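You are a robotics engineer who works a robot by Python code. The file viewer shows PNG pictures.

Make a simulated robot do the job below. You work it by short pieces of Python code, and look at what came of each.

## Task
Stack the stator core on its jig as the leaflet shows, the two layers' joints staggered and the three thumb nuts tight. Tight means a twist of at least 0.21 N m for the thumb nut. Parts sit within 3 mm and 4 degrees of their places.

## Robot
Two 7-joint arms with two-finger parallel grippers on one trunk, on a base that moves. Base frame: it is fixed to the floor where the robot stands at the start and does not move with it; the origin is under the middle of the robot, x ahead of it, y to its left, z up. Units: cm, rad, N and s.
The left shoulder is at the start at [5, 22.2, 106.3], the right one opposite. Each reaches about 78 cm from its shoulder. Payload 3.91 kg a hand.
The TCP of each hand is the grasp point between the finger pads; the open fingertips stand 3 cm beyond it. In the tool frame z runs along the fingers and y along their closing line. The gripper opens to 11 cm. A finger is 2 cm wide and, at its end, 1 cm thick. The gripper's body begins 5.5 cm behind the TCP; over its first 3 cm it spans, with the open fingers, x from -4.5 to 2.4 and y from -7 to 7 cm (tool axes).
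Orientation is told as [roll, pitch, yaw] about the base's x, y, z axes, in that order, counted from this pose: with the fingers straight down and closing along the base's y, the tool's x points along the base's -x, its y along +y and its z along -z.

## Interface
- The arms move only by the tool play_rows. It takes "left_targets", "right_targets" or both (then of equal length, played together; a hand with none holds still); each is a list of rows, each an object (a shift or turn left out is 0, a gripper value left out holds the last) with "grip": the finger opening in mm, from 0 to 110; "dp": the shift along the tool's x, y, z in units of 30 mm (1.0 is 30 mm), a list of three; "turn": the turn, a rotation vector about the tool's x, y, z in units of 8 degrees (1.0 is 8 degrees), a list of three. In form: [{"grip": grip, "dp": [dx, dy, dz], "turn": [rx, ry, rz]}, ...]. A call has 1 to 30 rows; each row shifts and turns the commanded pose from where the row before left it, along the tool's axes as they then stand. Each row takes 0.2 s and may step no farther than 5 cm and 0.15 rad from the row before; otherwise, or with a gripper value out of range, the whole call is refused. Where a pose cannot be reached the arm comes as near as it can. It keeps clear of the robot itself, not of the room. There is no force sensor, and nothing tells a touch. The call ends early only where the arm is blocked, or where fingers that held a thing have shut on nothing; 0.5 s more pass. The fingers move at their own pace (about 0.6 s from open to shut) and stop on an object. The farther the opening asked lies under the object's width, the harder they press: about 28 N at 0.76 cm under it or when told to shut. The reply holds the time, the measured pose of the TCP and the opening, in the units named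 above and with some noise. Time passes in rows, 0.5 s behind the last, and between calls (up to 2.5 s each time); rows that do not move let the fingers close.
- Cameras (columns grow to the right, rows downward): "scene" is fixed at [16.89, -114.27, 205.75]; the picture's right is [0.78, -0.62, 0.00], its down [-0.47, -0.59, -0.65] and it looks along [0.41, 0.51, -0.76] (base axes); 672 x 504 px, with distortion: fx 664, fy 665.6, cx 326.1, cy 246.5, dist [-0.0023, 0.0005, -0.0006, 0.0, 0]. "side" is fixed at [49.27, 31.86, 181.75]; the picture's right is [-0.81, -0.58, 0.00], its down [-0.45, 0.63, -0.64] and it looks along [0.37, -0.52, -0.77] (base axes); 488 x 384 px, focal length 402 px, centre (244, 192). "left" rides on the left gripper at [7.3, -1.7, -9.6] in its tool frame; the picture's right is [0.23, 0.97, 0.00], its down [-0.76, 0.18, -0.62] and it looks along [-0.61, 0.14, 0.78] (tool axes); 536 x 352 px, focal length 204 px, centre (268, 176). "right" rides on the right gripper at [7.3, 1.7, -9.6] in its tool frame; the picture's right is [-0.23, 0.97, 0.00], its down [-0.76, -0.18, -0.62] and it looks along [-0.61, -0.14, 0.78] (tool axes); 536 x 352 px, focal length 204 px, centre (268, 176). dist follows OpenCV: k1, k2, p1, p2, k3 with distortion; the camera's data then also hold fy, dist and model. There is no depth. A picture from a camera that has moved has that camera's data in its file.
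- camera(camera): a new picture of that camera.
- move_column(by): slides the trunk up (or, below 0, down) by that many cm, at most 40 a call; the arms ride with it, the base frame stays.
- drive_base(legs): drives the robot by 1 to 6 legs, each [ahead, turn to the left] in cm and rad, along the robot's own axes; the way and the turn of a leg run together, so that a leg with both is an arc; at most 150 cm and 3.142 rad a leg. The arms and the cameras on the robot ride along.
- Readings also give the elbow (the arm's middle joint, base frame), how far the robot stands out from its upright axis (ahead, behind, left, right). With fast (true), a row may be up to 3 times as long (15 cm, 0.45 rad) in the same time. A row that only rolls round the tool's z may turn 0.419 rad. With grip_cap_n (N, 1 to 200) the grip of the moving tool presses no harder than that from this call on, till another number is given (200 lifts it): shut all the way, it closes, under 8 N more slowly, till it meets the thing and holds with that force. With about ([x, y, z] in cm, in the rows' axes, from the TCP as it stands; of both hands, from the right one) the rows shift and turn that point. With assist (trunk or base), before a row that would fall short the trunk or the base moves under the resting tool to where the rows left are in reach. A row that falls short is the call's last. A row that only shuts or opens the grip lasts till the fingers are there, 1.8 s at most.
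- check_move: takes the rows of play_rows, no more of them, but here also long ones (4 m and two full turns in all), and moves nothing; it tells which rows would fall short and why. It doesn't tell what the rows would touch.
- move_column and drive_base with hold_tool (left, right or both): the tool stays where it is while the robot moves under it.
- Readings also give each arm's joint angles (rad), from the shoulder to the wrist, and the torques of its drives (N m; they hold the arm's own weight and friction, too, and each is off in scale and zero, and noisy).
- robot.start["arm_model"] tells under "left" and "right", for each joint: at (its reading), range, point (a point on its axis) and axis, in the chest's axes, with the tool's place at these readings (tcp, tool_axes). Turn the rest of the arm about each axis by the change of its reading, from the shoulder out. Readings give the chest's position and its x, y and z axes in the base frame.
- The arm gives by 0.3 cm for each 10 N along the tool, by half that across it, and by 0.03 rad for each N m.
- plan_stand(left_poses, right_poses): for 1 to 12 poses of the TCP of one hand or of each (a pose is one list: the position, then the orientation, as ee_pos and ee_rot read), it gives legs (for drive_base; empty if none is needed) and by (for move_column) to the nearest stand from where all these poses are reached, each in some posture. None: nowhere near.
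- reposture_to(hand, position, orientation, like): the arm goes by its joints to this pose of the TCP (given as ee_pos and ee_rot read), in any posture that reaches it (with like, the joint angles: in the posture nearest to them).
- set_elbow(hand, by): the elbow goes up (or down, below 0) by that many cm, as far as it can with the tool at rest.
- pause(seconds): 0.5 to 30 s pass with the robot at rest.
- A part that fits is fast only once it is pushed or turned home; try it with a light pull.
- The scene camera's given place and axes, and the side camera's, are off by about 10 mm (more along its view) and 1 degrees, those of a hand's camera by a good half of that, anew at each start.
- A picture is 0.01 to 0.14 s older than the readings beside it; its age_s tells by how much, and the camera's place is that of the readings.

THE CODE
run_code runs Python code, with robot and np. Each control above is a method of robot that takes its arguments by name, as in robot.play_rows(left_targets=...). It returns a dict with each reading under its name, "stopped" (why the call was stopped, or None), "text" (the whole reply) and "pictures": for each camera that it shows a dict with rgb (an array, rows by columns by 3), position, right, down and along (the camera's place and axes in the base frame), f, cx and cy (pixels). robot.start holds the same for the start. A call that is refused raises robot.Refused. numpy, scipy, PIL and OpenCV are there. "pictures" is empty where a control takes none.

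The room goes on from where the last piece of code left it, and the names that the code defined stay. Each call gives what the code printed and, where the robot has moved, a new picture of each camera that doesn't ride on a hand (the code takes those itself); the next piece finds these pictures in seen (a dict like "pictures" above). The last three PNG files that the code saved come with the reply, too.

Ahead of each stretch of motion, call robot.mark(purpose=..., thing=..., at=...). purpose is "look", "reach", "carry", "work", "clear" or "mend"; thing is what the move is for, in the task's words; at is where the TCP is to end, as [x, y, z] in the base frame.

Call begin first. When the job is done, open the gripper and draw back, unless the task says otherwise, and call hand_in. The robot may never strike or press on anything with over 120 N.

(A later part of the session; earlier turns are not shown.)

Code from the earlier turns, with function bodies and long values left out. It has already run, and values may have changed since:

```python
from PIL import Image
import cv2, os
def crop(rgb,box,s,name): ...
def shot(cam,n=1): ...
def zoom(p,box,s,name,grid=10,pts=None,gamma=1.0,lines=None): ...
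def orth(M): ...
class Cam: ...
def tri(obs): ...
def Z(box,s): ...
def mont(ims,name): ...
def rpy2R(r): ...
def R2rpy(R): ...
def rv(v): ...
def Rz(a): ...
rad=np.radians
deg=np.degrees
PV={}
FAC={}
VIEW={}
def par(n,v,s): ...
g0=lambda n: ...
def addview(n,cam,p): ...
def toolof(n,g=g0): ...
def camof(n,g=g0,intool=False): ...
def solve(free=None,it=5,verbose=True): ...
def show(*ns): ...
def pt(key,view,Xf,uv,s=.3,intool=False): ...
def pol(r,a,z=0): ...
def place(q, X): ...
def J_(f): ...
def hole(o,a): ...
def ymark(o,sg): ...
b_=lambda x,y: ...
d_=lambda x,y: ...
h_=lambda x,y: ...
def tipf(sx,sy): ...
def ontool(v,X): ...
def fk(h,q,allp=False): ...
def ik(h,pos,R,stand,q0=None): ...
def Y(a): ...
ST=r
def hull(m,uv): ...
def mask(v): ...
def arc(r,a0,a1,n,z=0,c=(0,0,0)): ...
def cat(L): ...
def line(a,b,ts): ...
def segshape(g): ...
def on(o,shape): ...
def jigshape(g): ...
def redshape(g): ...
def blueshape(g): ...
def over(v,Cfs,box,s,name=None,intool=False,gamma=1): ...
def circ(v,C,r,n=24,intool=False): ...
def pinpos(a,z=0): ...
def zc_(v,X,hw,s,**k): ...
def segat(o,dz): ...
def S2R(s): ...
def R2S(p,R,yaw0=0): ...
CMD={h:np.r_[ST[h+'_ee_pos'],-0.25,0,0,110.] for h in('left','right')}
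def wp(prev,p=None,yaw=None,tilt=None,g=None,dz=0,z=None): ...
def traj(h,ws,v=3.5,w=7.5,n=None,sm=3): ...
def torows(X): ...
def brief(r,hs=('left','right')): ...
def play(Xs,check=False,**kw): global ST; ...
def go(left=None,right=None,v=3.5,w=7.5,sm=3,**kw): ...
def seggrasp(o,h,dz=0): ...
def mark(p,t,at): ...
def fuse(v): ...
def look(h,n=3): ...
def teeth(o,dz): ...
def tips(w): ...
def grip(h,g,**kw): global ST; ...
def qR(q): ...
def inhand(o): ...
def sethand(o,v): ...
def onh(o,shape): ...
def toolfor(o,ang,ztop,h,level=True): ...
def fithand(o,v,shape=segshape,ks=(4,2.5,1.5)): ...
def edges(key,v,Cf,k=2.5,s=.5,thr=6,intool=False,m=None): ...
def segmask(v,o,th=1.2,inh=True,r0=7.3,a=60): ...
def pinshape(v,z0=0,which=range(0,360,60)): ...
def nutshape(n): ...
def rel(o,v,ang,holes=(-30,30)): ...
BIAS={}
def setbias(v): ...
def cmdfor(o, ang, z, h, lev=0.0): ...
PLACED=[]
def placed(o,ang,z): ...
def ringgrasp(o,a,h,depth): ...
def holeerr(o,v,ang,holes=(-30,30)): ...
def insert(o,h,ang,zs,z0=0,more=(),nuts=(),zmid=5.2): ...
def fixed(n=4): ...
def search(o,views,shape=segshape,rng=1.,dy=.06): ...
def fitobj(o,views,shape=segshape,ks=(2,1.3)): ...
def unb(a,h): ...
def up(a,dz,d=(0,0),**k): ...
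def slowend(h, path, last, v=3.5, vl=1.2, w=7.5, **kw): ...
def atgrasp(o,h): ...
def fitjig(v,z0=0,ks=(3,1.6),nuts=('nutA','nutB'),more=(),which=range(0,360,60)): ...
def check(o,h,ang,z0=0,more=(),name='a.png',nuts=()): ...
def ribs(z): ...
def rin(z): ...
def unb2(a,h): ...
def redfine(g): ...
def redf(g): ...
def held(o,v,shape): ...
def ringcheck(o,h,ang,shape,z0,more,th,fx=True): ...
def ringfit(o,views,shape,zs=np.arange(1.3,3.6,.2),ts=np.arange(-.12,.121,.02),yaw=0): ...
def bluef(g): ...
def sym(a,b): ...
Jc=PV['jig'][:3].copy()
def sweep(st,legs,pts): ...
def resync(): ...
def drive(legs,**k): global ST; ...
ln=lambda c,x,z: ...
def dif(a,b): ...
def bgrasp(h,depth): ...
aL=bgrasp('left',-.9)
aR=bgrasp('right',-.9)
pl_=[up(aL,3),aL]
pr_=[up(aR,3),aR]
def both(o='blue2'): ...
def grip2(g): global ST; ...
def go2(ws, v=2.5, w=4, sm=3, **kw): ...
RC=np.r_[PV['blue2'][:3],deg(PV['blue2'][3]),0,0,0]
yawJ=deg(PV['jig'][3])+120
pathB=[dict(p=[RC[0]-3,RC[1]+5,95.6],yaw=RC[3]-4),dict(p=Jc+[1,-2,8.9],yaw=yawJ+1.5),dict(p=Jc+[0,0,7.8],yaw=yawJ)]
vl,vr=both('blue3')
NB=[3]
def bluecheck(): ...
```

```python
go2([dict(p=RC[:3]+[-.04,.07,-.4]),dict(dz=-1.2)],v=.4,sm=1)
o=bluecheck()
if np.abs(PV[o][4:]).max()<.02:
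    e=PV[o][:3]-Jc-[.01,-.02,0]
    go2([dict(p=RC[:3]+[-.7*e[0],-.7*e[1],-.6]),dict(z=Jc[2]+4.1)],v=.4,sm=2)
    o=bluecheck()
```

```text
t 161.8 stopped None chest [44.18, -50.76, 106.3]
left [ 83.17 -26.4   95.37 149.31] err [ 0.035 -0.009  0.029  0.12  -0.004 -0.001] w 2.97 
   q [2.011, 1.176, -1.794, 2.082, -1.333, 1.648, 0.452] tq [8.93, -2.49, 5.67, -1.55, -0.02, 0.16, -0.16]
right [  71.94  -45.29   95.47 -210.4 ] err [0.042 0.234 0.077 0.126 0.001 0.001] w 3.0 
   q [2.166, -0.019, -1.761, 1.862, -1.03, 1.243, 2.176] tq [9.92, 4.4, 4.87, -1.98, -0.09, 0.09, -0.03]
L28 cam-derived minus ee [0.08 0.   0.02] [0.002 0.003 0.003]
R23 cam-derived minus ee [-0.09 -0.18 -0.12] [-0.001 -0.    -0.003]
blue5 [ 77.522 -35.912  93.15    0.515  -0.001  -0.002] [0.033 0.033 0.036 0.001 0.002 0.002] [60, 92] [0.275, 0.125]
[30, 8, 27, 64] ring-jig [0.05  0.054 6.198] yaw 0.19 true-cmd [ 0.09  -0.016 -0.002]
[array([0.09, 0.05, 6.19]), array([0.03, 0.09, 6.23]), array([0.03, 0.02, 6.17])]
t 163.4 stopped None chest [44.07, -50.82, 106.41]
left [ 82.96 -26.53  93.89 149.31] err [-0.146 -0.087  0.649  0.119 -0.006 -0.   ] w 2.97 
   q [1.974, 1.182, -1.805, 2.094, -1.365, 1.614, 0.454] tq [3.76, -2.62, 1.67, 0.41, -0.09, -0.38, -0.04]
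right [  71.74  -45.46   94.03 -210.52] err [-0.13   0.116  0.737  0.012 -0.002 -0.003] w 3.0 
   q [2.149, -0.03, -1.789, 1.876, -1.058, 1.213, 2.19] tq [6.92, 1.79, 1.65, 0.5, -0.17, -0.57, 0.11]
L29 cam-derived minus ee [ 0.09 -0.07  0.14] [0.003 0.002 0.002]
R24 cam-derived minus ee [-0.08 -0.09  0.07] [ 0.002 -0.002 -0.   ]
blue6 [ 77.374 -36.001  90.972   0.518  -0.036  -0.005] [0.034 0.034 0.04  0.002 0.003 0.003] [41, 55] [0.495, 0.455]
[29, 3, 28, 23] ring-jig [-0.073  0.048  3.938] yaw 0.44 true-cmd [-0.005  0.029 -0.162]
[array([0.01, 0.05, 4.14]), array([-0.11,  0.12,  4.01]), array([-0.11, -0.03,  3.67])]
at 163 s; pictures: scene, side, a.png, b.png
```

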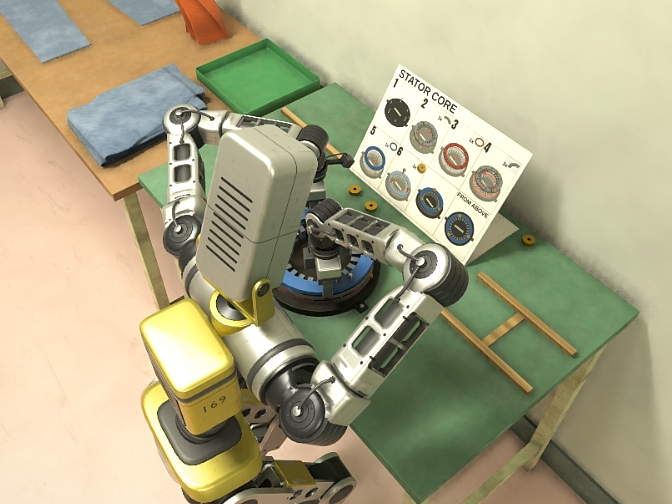

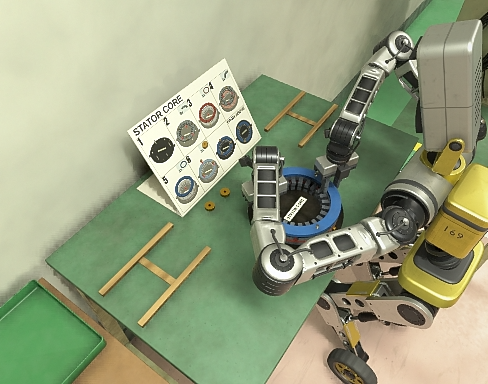

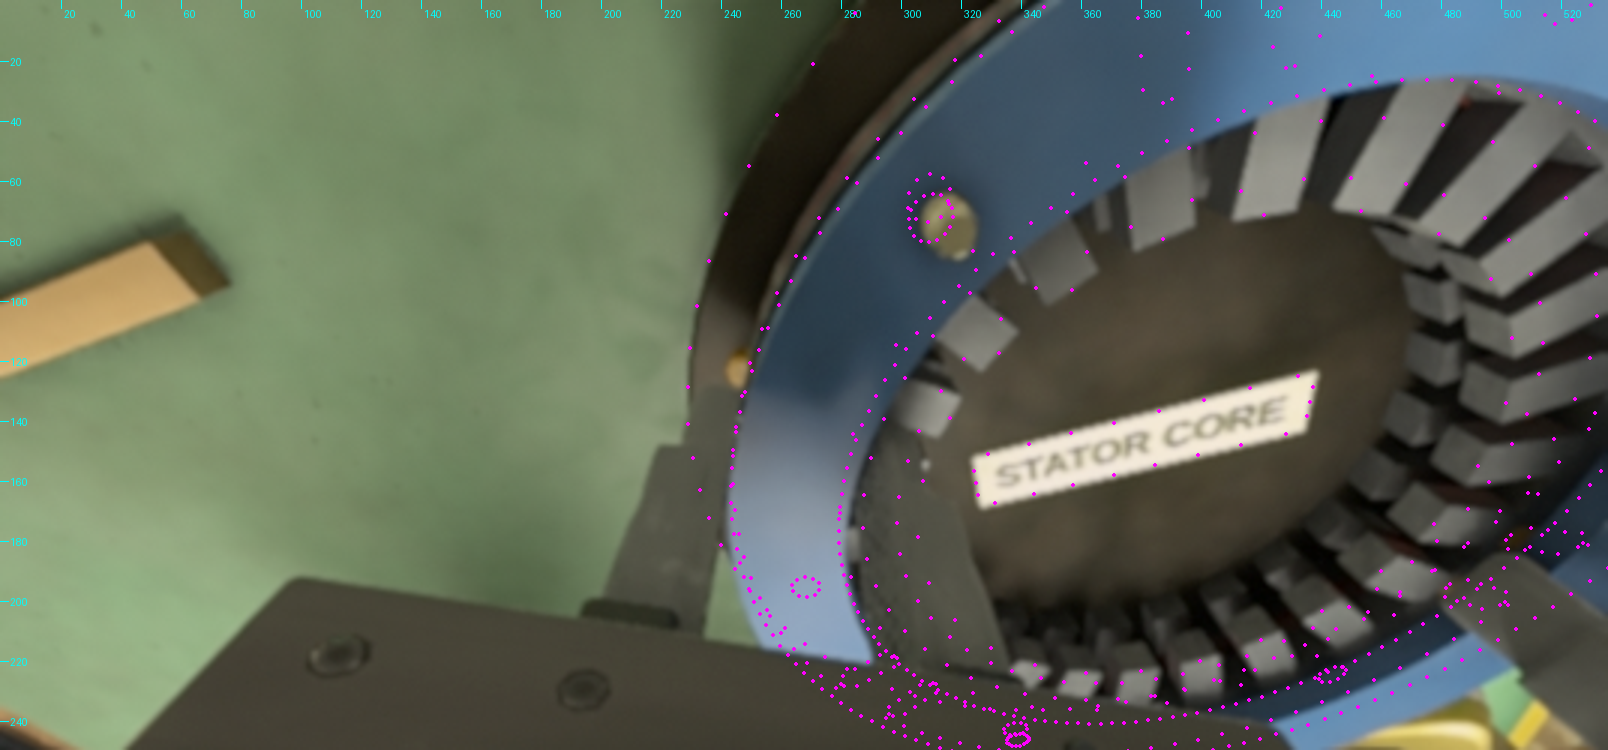

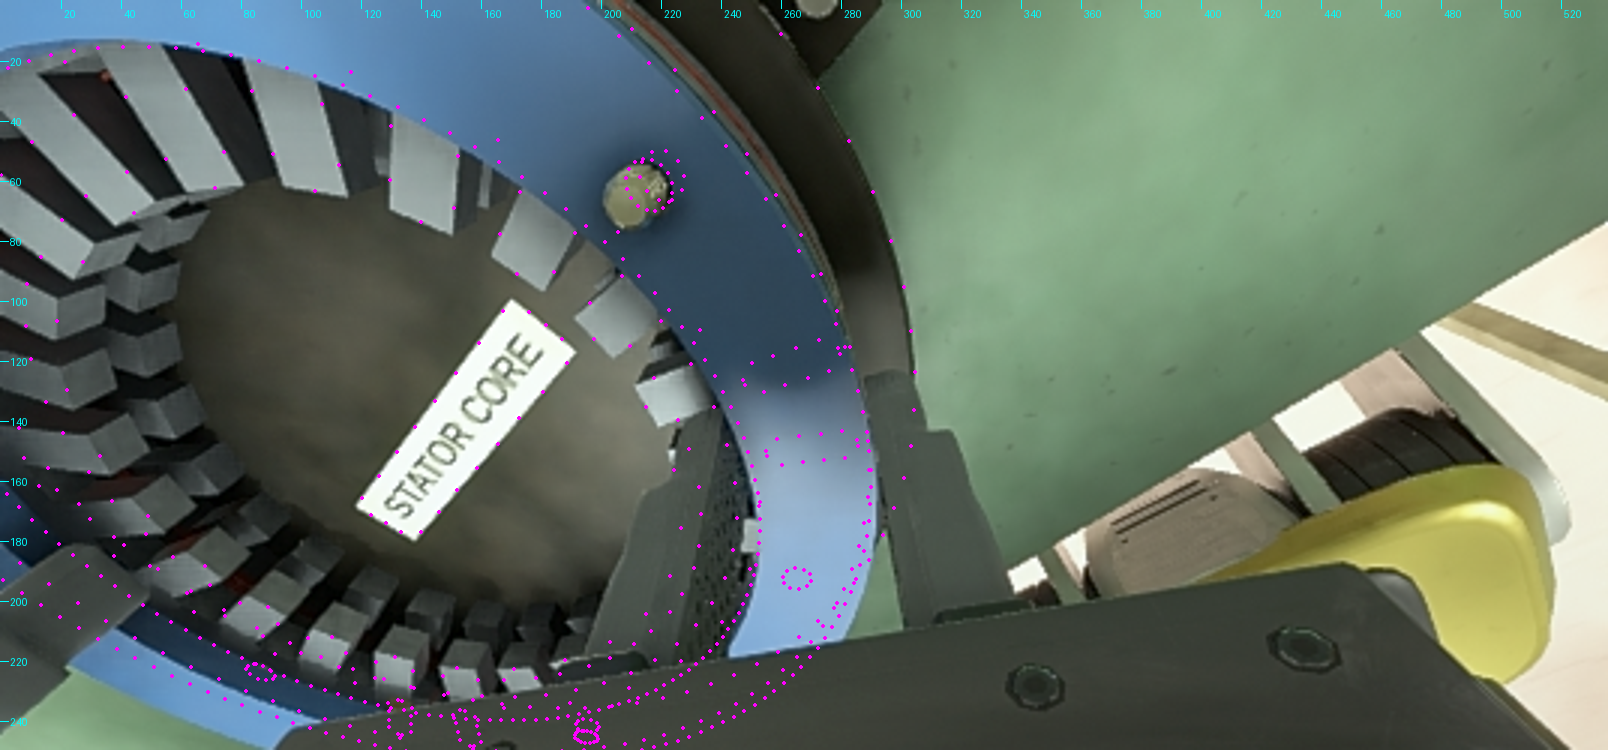

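```python
def bluefit(vs,z,img=True):
    NB[0]+=1;o='blue%d'%NB[0];par(o,np.r_[Jc+[0,0,z],rad(yawJ),0,0],[1,1,1,.1,.1,.1])
    for v in vs:
        for k in [k for k in FAC if k.startswith(v+'blue')]: del FAC[k]
    solve(['v_'+v for v in vs],it=2,verbose=False)
    def sh(g): d=g('blued');return cat([arc(d[1],0,357.5,144),arc(d[0]-.08,0,350,36)])
    fitobj(o,vs,sh,ks=(3,2,1.2));print('ring-jig',(PV[o][:3]-Jc).round(3),[(place(PV[o],pol(11,a-120))-pinpos(a)).round(2) for a in(0,120,240)])
    if img:
        for v,nm in zip(vs,'ab'): over(v,[on(o,bluef)],(100,0,450,250),4,nm+'.png',gamma=.8)
    return o
o=bluefit(['L29','R24'],4.85)
def bin_(o,z): return lambda g:(place(g(o),pol(9.6,np.arange(0,360,3),z)),None)
mont([over('R17',[bin_('blue',z) for z in(0,-1)],(440,150,536,230),8),over('R21',[bin_('blue3',z) for z in(0,-1)],(20,180,140,260),8)],'c.png')
```

```text
blue7 [ 77.45  -36.046  91.848   0.516  -0.001   0.001] [0.944 0.94  0.12  0.1   0.038 0.035] [2, 2] [0.1, 0.095]
ring-jig [-0.013 -0.025  4.88 ] [array([-0.01, -0.02,  4.89]), array([-0.01, -0.02,  4.87]), array([-0.01, -0.02,  4.88])]
at 163 s; pictures: a.png, b.png, c.png
```

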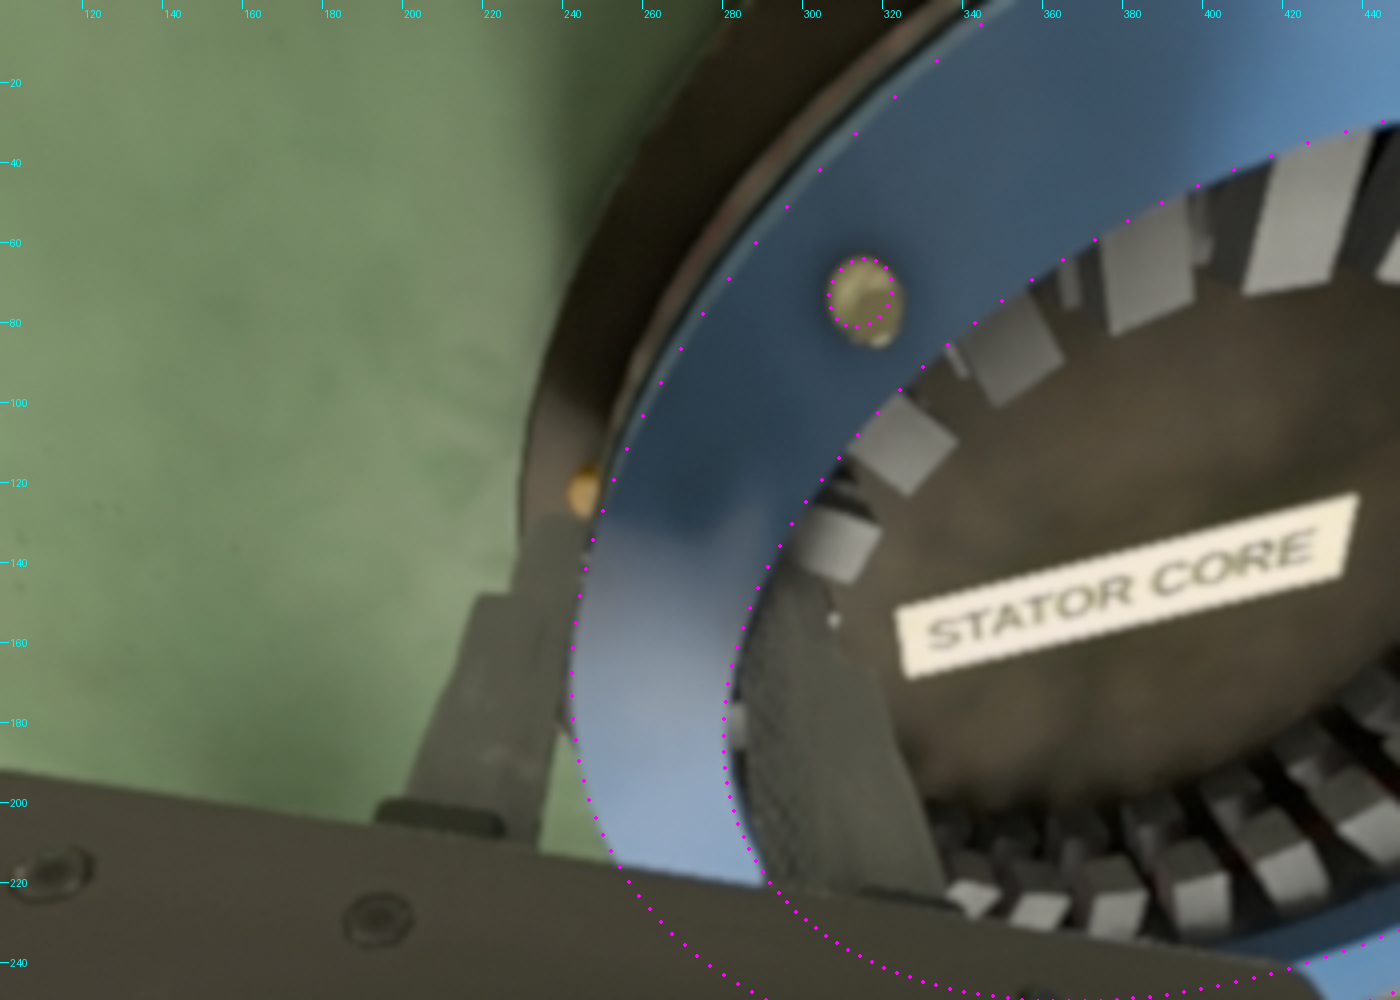

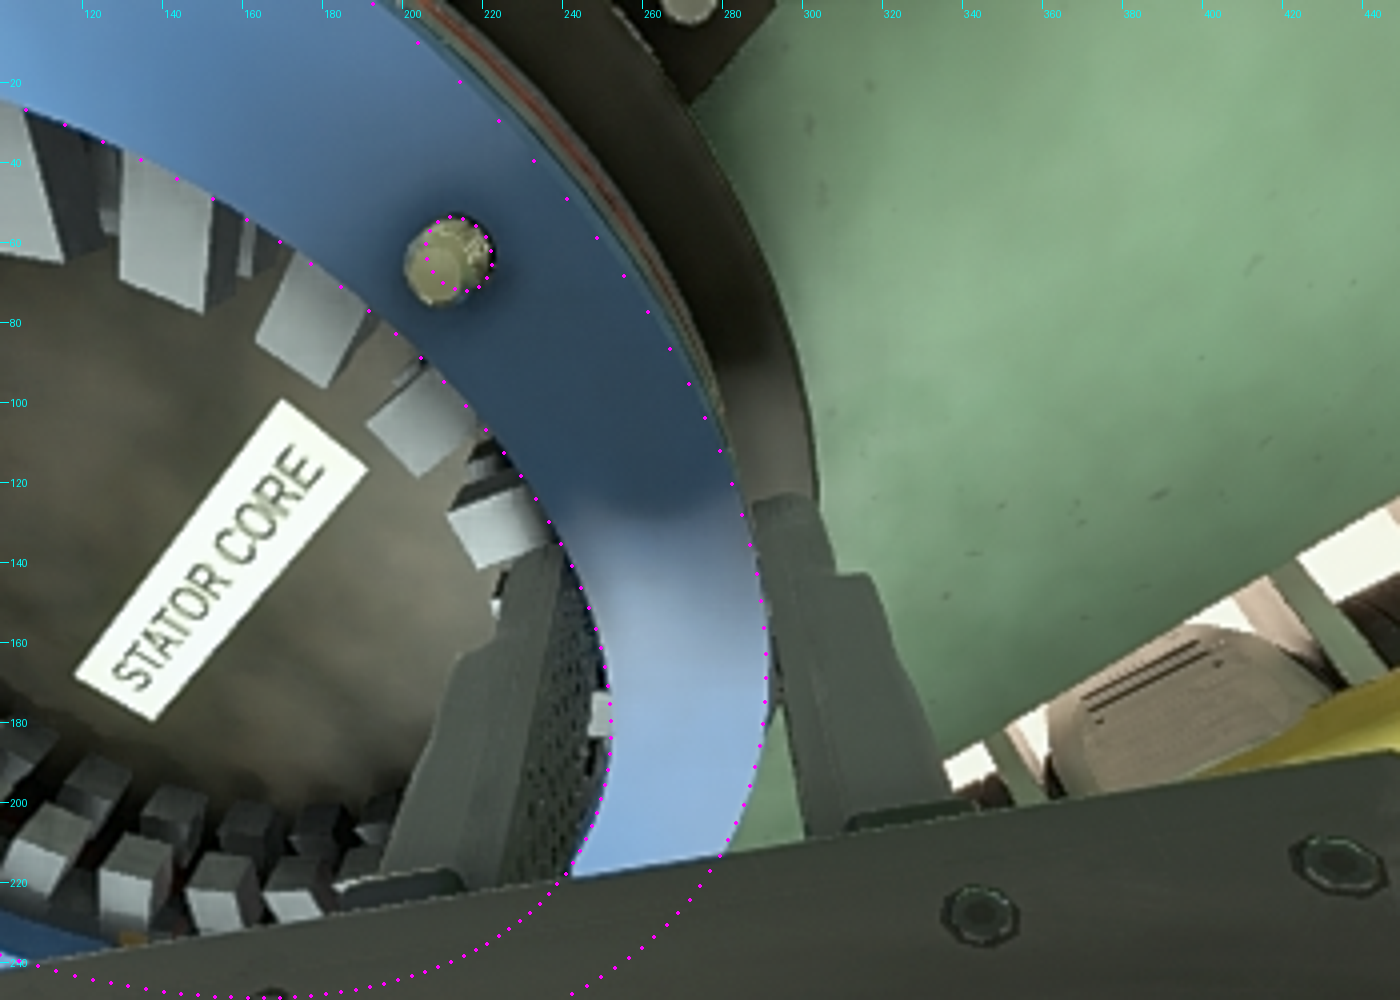

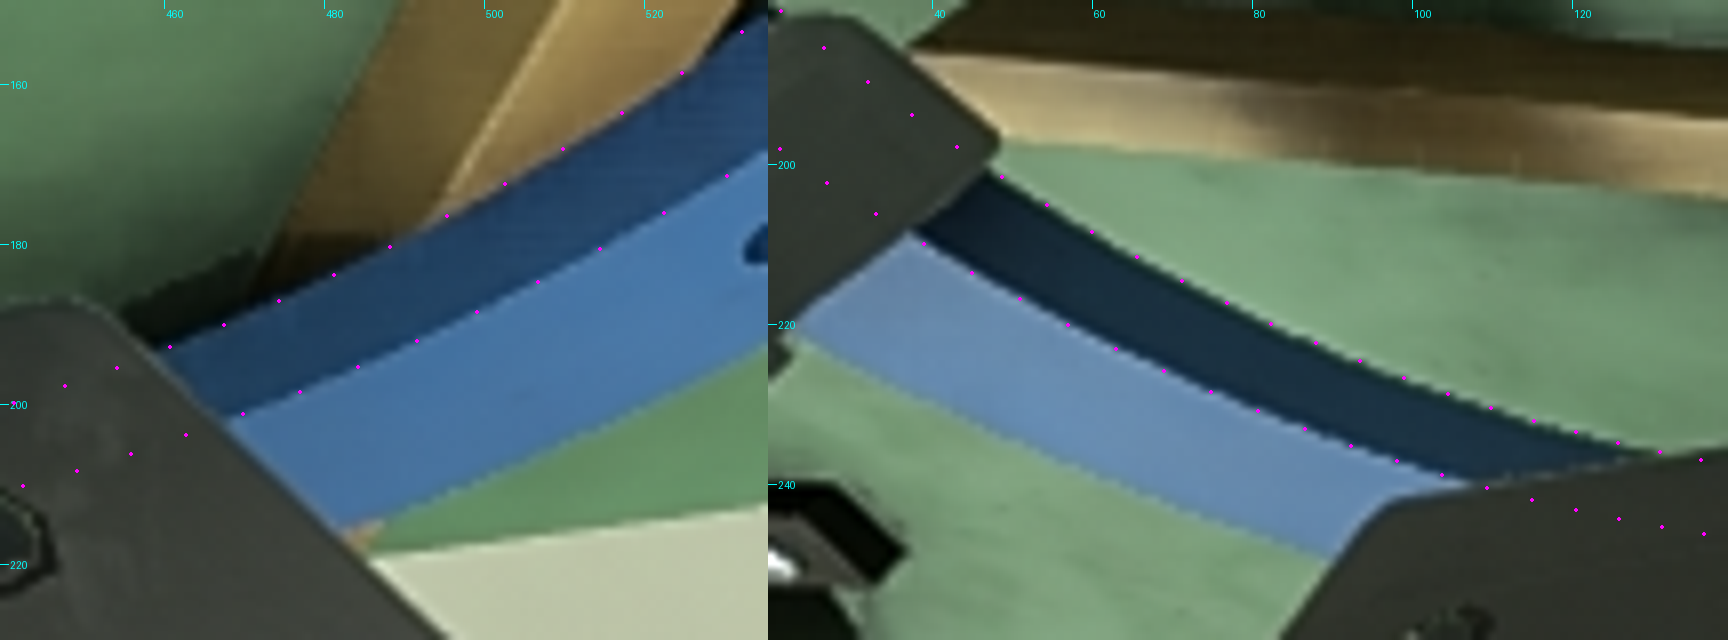

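```python
def bluefit(vs,z,img=True):
    NB[0]+=1;o='blue%d'%NB[0];par(o,np.r_[Jc+[0,0,z],rad(yawJ),0,0],[1,1,1,.1,.1,.1])
    for v in vs:
        for k in [k for k in FAC if k.startswith(v+'blue')]: del FAC[k]
        V=VIEW[v];V['hm']=V['hm0']=segmask(v,o,1,False,9.4,180)
        for x in PLACED: V['hm']=V['hm']|segmask(v,x,inh=False)
    def sh(g): d=g('blued');return cat([arc(d[1],0,357.5,144)])
    for k in (3,2,1.2):
        for v in vs:
            V=VIEW[v];m0=mask(v)|V['hm0'];n=[edges(v+o+'e',v,on(o,sh),k,m=mask(v)),edges(v+'jige',v,on('jig',jigshape),k,thr=4)]+[edges(v+x+'e',v,on(x,segshape),k,m=m0) for x in PLACED[3:]]
        solve([o]+['v_'+v for v in vs],it=2,verbose=False)
    print(n,'ring-jig',(PV[o][:3]-Jc).round(3),PV[o][4:],[(place(PV[o],pol(11,a-120))-pinpos(a)).round(2) for a in(0,120,240)])
    if img: mont([zc_(v,pinpos(a,5.2),18,20,gamma=.7,pts=np.vstack([circ(v,pinpos(a,PV[o][2]-Jc[2]),.425),circ(v,pinpos(a,6),.39)])) for v,a in zip(vs,(120,0))],'c.png')
    return o
o=bluefit(['L28','R23'],6.2);os.rename('c.png','b.png');Image.open('b.png').save('a.png')
o=bluefit(['L29','R24'],4.85)
for a,b in(('L27','R22'),('L28','R23'),('L29','R24')):
    tl,tr=toolof(a)[0],toolof(b)[0];print((tl+tr)/2-Jc,deg(np.arctan2(*(tl-tr)[1::-1])))
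```

```text
[51, 30, 8, 25, 63] ring-jig [0.061 0.057 6.196] [-0.    -0.003] [array([0.1 , 0.06, 6.18]), array([0.04, 0.09, 6.23]), array([0.04, 0.02, 6.17])]
[50, 29, 3, 27, 37] ring-jig [-0.032 -0.053  4.84 ] [-0. -0.] [array([-0.31, -0.05,  4.84]), array([ 0.1 , -0.3 ,  4.84]), array([0.11, 0.19, 4.84])]
[ 0.02  -0.077  9.919] 59.60582328541948
[0.022 0.086 8.414] 59.493610007808634
[-0.084 -0.014  7.052] 59.440264284194996
at 163 s; pictures: b.png, a.png, c.png
```

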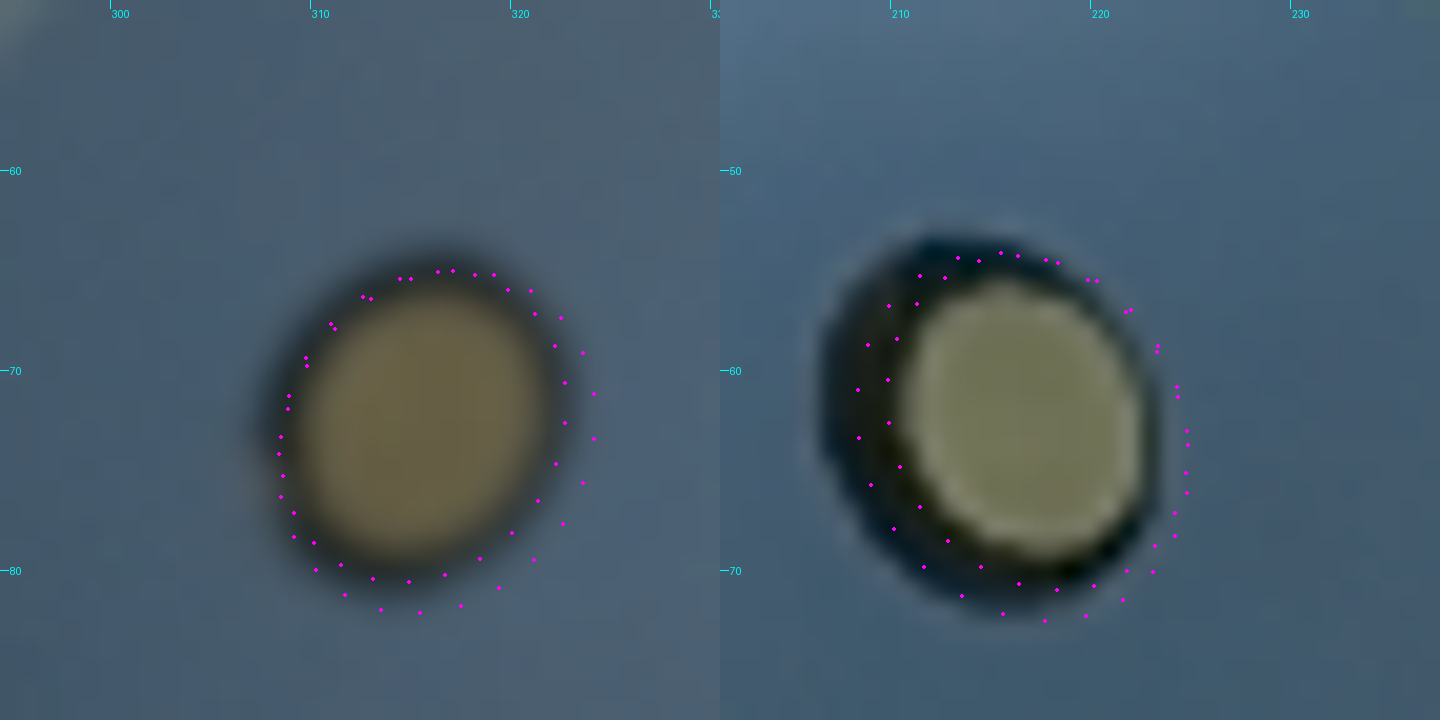

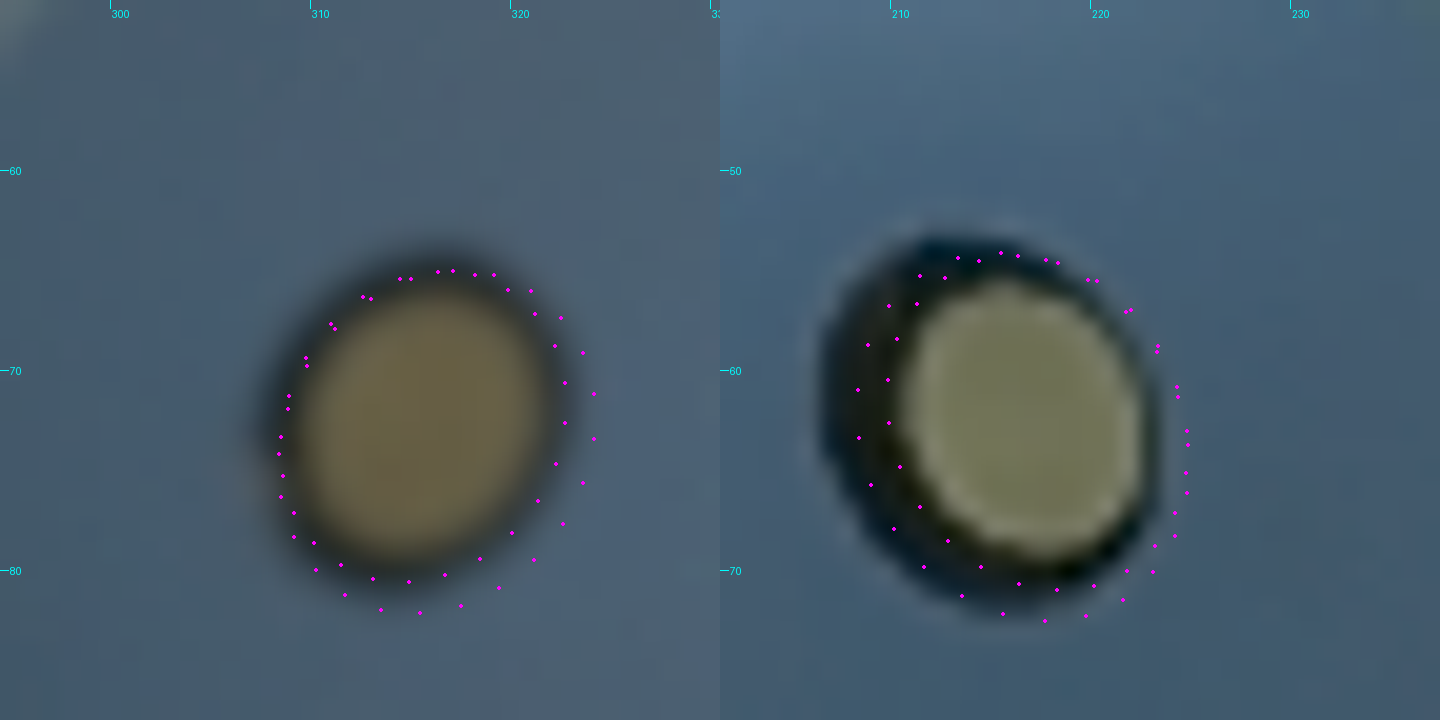

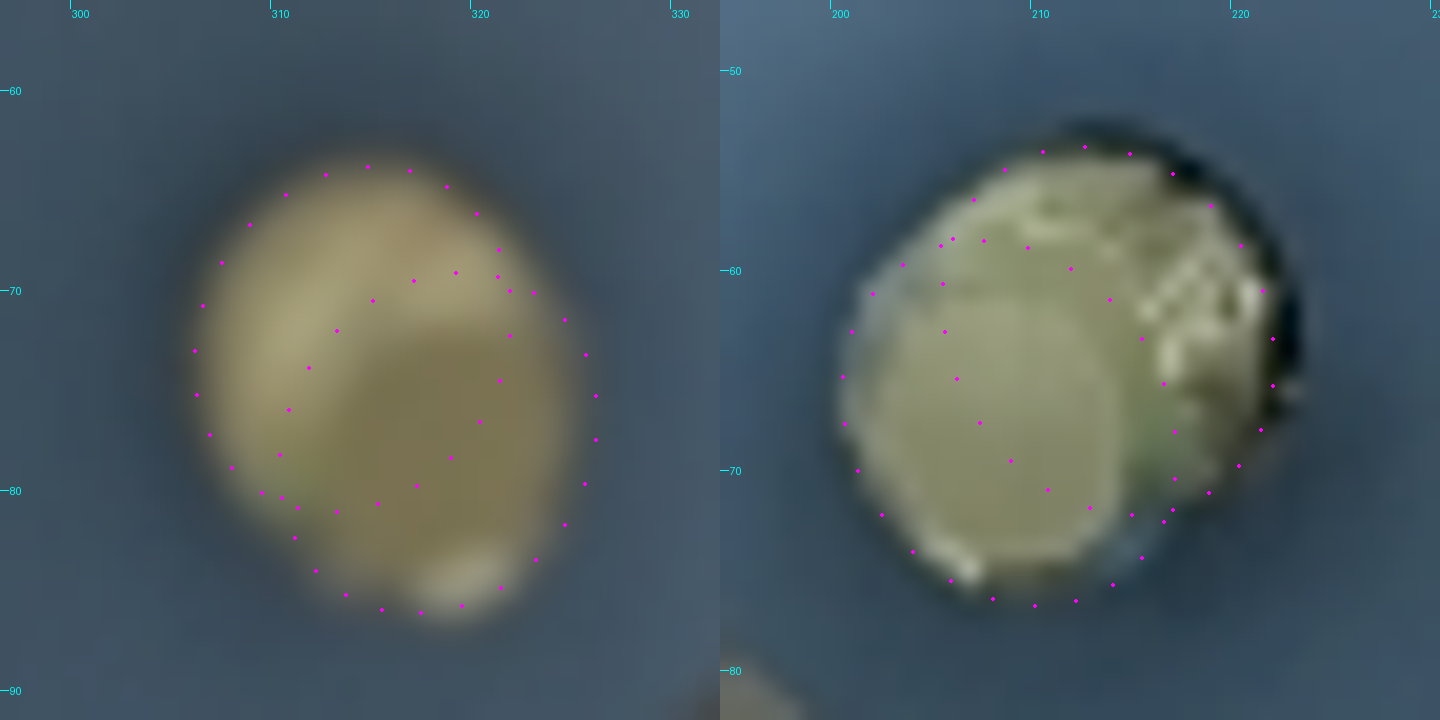

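```python
mark('work','blue ring',Jc+pol(11,239.5,6.4))
c0=RC.copy();cz=Jc[2]+4.62
ws=[dict(p=[c0[0],c0[1]+.03,cz+.1])]+[dict(p=[c0[0]+r*np.cos(a),c0[1]+.02+r*np.sin(a),cz]) for r,a in zip([.05,.08,.09,.09,.09,.08,.05,0],np.linspace(1.2,7.5,8))]
def exact2(ws,**kw):
    S=[RC.copy()]
    for x in ws: S.append(wp(S[-1],**x))
    Xs={}
    for h in('left','right'):
        Xh=np.tile(CMD[h],(len(S),1))
        for i,x in enumerate(S):
            R=Rz(rad(x[3]-RC[3]));Xh[i,:3]=x[:3]+R@(CMD[h][:3]-RC[:3]);Xh[i,3]+=x[3]-RC[3]
        Xs[h]=Xh
    play(Xs,**kw);RC[:]=S[-1]
exact2(ws)
vs=[look('left'),look('right')];zz=(ST['left_ee_pos'][2]+ST['right_ee_pos'][2])/2-Jc[2]-2.17;print(zz);o=bluefit(vs,zz)
```

```text
t 165.5 stopped None chest [44.1, -50.82, 106.35]
left [ 83.17 -26.6   93.69 149.54] err [ 0.064 -0.177 -0.071  0.349 -0.004  0.005] w 2.99 
   q [1.97, 1.182, -1.805, 2.094, -1.367, 1.614, 0.456] tq [10.18, -2.4, 6.02, -1.04, -0.22, 0.4, -0.12]
right [  71.85  -45.37   93.96 -210.46] err [-0.02   0.186  0.147  0.069 -0.001  0.002] w 3.0 
   q [2.145, -0.031, -1.791, 1.876, -1.059, 1.21, 2.189] tq [11.01, 6.14, 4.74, -1.98, -0.43, 0.17, 0.1]
L30 cam-derived minus ee [-0.05  0.11  0.06] [-0.     0.001 -0.003]
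R25 cam-derived minus ee [-0.09 -0.25 -0.08] [-0.001 -0.002  0.   ]
4.686908831983347
[49, 29, 3, 28, 35] ring-jig [ 0.054 -0.003  4.608] [0.002 0.004] [array([-0.25,  0.  ,  4.61]), array([ 0.2 , -0.27,  4.57]), array([0.21, 0.26, 4.65])]
at 166 s; pictures: scene, side, c.png
```

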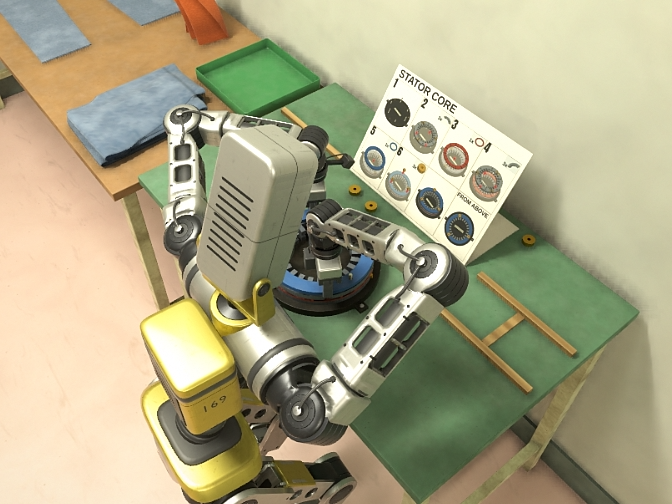

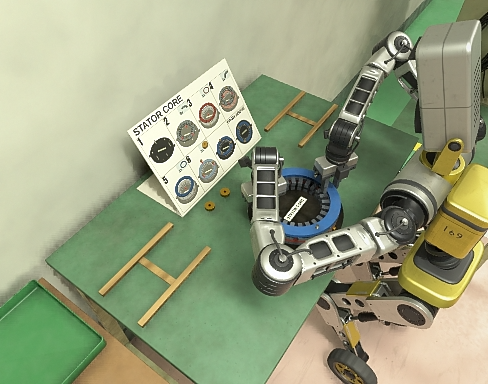

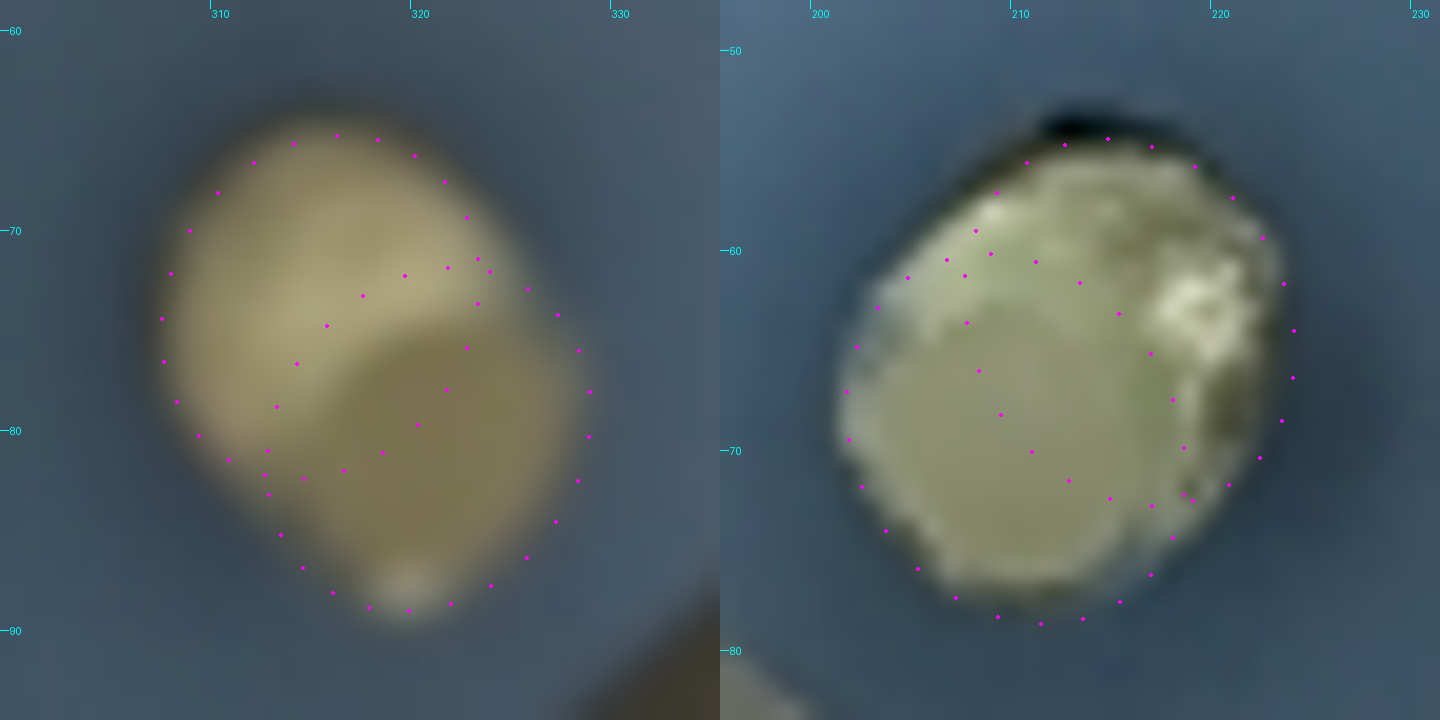

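```python
exact2([dict(dz=-.2),dict(dz=-.18),dict(dz=-.1)])
vs=[look('left'),look('right')];zz=(ST['left_ee_pos'][2]+ST['right_ee_pos'][2])/2-Jc[2]-2.17;print(zz);o=bluefit(vs,zz)
```

```text
t 166.3 stopped None chest [44.08, -50.83, 106.36]
left [ 83.11 -26.46  93.38 149.31] err [ 0.004 -0.037  0.099  0.12  -0.004  0.   ] w 2.99 
   q [1.962, 1.185, -1.806, 2.098, -1.377, 1.606, 0.454] tq [9.12, -1.96, 5.52, -0.6, -0.22, 0.08, -0.01]
right [  71.86  -45.46   93.44 -210.57] err [-0.01   0.096  0.107 -0.046 -0.003 -0.003] w 3.0 
   q [2.143, -0.037, -1.799, 1.88, -1.068, 1.201, 2.197] tq [10.61, 4.73, 4.94, -1.7, -0.35, -0.21, 0.11]
L31 cam-derived minus ee [ 0.03  0.07 -0.06] [-0.001  0.001  0.   ]
R26 cam-derived minus ee [-0.11 -0.05  0.06] [ 0.001  0.001 -0.   ]
4.271908831983355
[49, 27, 2, 27, 22] ring-jig [0.055 0.009 4.246] [-0.002 -0.001] [array([-0.48,  0.03,  4.27]), array([ 0.31, -0.46,  4.25]), array([0.34, 0.46, 4.22])]
at 166 s; pictures: scene, side, c.png
```

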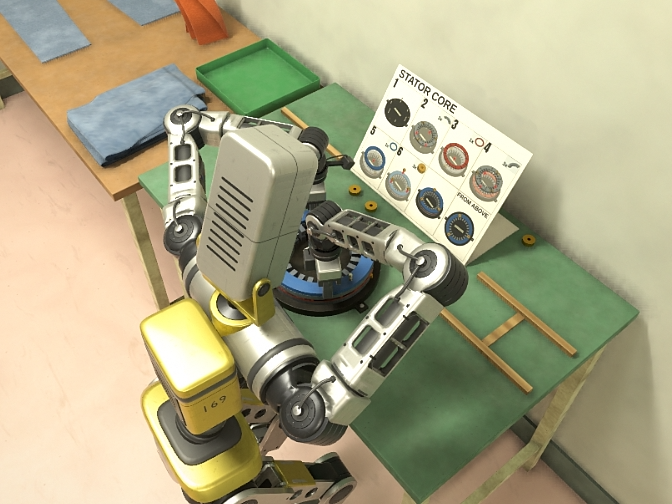

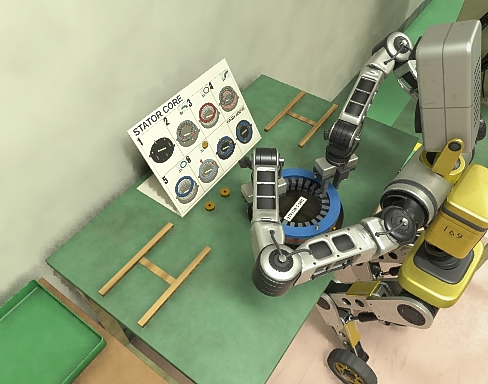

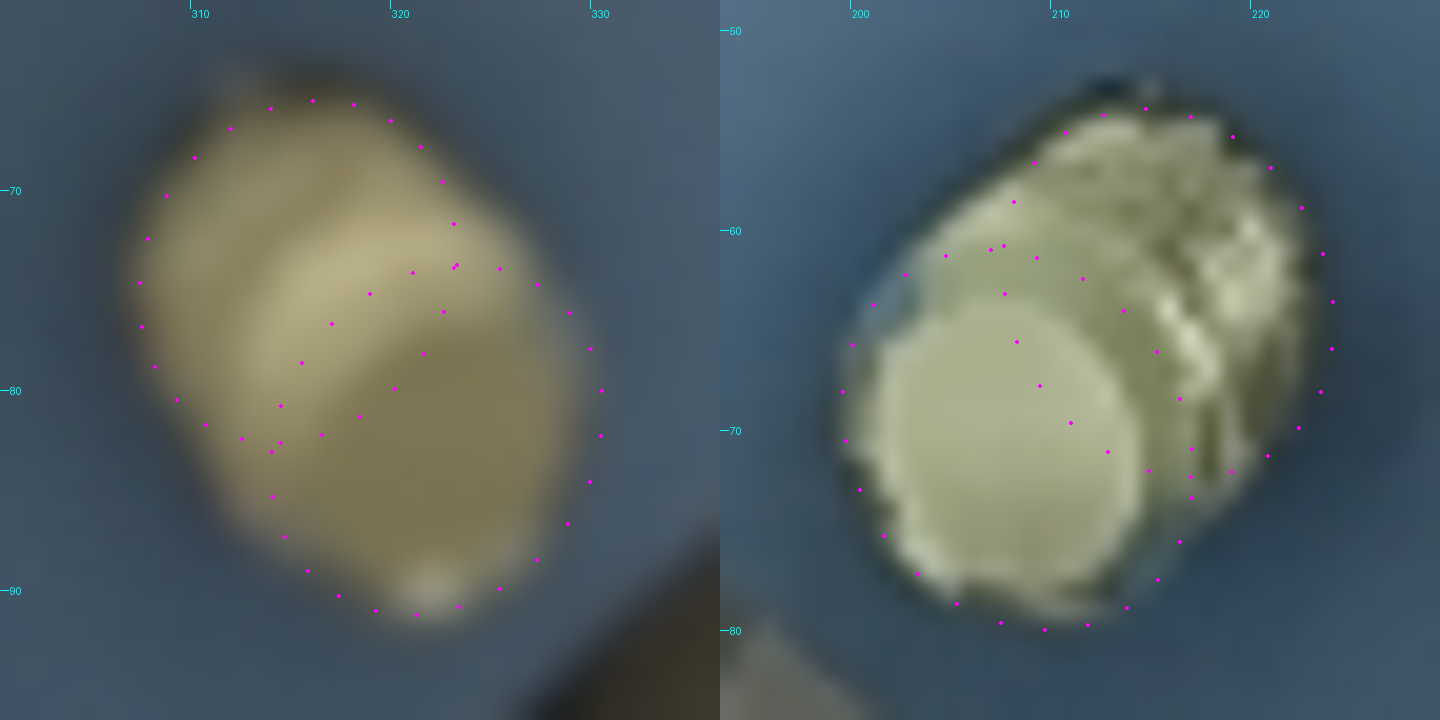

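```python
for k in [k for k in FAC if any(k.endswith('blue%de'%i) for i in range(3,30))]: del FAC[k]
show('nutA','nutB','lfBL','lfTL','lfBR','lfTR')
mark('clear','blue ring',[85,-78,99]);grip2(42)
a=dict(p=PV['nutA']+[0,0,1.9],yaw=293)
pl_=[dict(z=97.5),dict(p=[86,-25,98],yaw=175),up(a,7,(-2,0),yaw=275),up(a,2.2)]
pr_=[dict(z=98),dict(p=[85,-78,99],yaw=-160)]
go(pl_,pr_,w=8.2,check=True)
mark('reach','thumb nut',a['p']);go(pl_,pr_,w=8.2)
def fitnut(n,v,ks=(4,2,1.3),free=True):
    for k in ks:
        m=edges(v+n+'e',v,nutshape(n),k);solve(['v_'+v]+([n] if free else []),it=2,verbose=False)
    t,R=toolof(v);print(n,PV[n].round(3),'in tool',(R.T@(PV[n]-t)).round(3),m)
v=look('left');fitnut('nutA',v);fitnut('nutB',v);setbias(v);print(BIAS['left'])
over(v,[nutshape('nutA'),nutshape('nutB')],(0,0,536,260),3,'a.png')
s,d=fixed();ringfit('Pblue',[s,d],blueshape,zs=[4.25,4.5,4.8],ts=[0])
```

```text
nutA [99.4661, -22.6809, 86.5389] +- [0.033, 0.034, 0.056]
nutB [98.9114, -29.6458, 86.5316] +- [0.028, 0.029, 0.055]
lfBL [103.9087, -15.1138, 85.4671] +- [0.124, 0.123, 0.136]
lfTL [118.9551, -15.2692, 111.5211] +- [0.155, 0.131, 0.133]
lfBR [103.6212, -57.3597, 85.4656] +- [0.139, 0.108, 0.137]
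lfTR [118.6533, -57.2485, 111.5222] +- [0.16, 0.126, 0.133]
t 166.8 stopped None chest [44.08, -50.83, 106.36]
left [ 83.   -26.61  93.3  149.43] err [-0.106 -0.187  0.019  0.234 -0.004  0.   ] w 4.16 
   q [1.96, 1.183, -1.808, 2.101, -1.379, 1.602, 0.457] tq [8.18, -2.39, 5.13, -0.76, -0.06, 0.07, 0.07]
right [  71.93  -45.38   93.42 -210.57] err [ 0.06   0.176  0.087 -0.046 -0.003 -0.003] w 4.2 
   q [2.142, -0.037, -1.801, 1.88, -1.07, 1.199, 2.197] tq [9.45, 3.97, 5.22, -1.4, -0.06, -0.11, 0.04]
21 every row is in reach
t 171.4 stopped None chest [44.15, -50.92, 106.25]
left [ 99.32 -22.82  90.47 293.02] err [-0.146 -0.139 -0.169  0.021 -0.006 -0.001] w 4.16 
   q [1.883, 0.836, -1.972, 1.319, -1.323, 1.463, 2.492] tq [13.26, -0.98, 5.15, -0.99, -0.12, -0.03, 0.1]
right [  85.11  -77.99   98.97 -160.03] err [ 0.11   0.01  -0.03  -0.027 -0.001  0.003] w 4.2 
   q [2.049, 0.888, -1.808, 1.78, -1.25, 1.648, 0.429] tq [10.68, -1.88, 5.92, -0.88, -0.08, -0.16, 0.09]
L32 cam-derived minus ee [-0.04 -0.11  0.13] [-0.001  0.001  0.002]
nutA [ 99.464 -22.671  86.531] in tool [0.211 0.203 4.04 ] 23
nutB [ 98.913 -29.643  86.528] in tool [-5.987 -3.04   4.092] 5
[-0.109 -0.236 -0.062  0.082 -0.007 -0.001]
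Pblue [ 77.533 -36.016  91.199  -1.579  -0.003   0.001] [0.02  0.018 0.029 0.003 0.003 0.003] [84, 93] [0.125, 0.15]
[(0, [0.07, 0.01, 4.22]), (60, [0.07, 0.0, 4.2]), (120, [0.07, 0.0, 4.21]), (180, [0.07, 0.01, 4.24]), (240, [0.07, 0.01, 4.26]), (300, [0.07, 0.01, 4.25])]
at 171 s; pictures: scene, side, a.png, b.png
```

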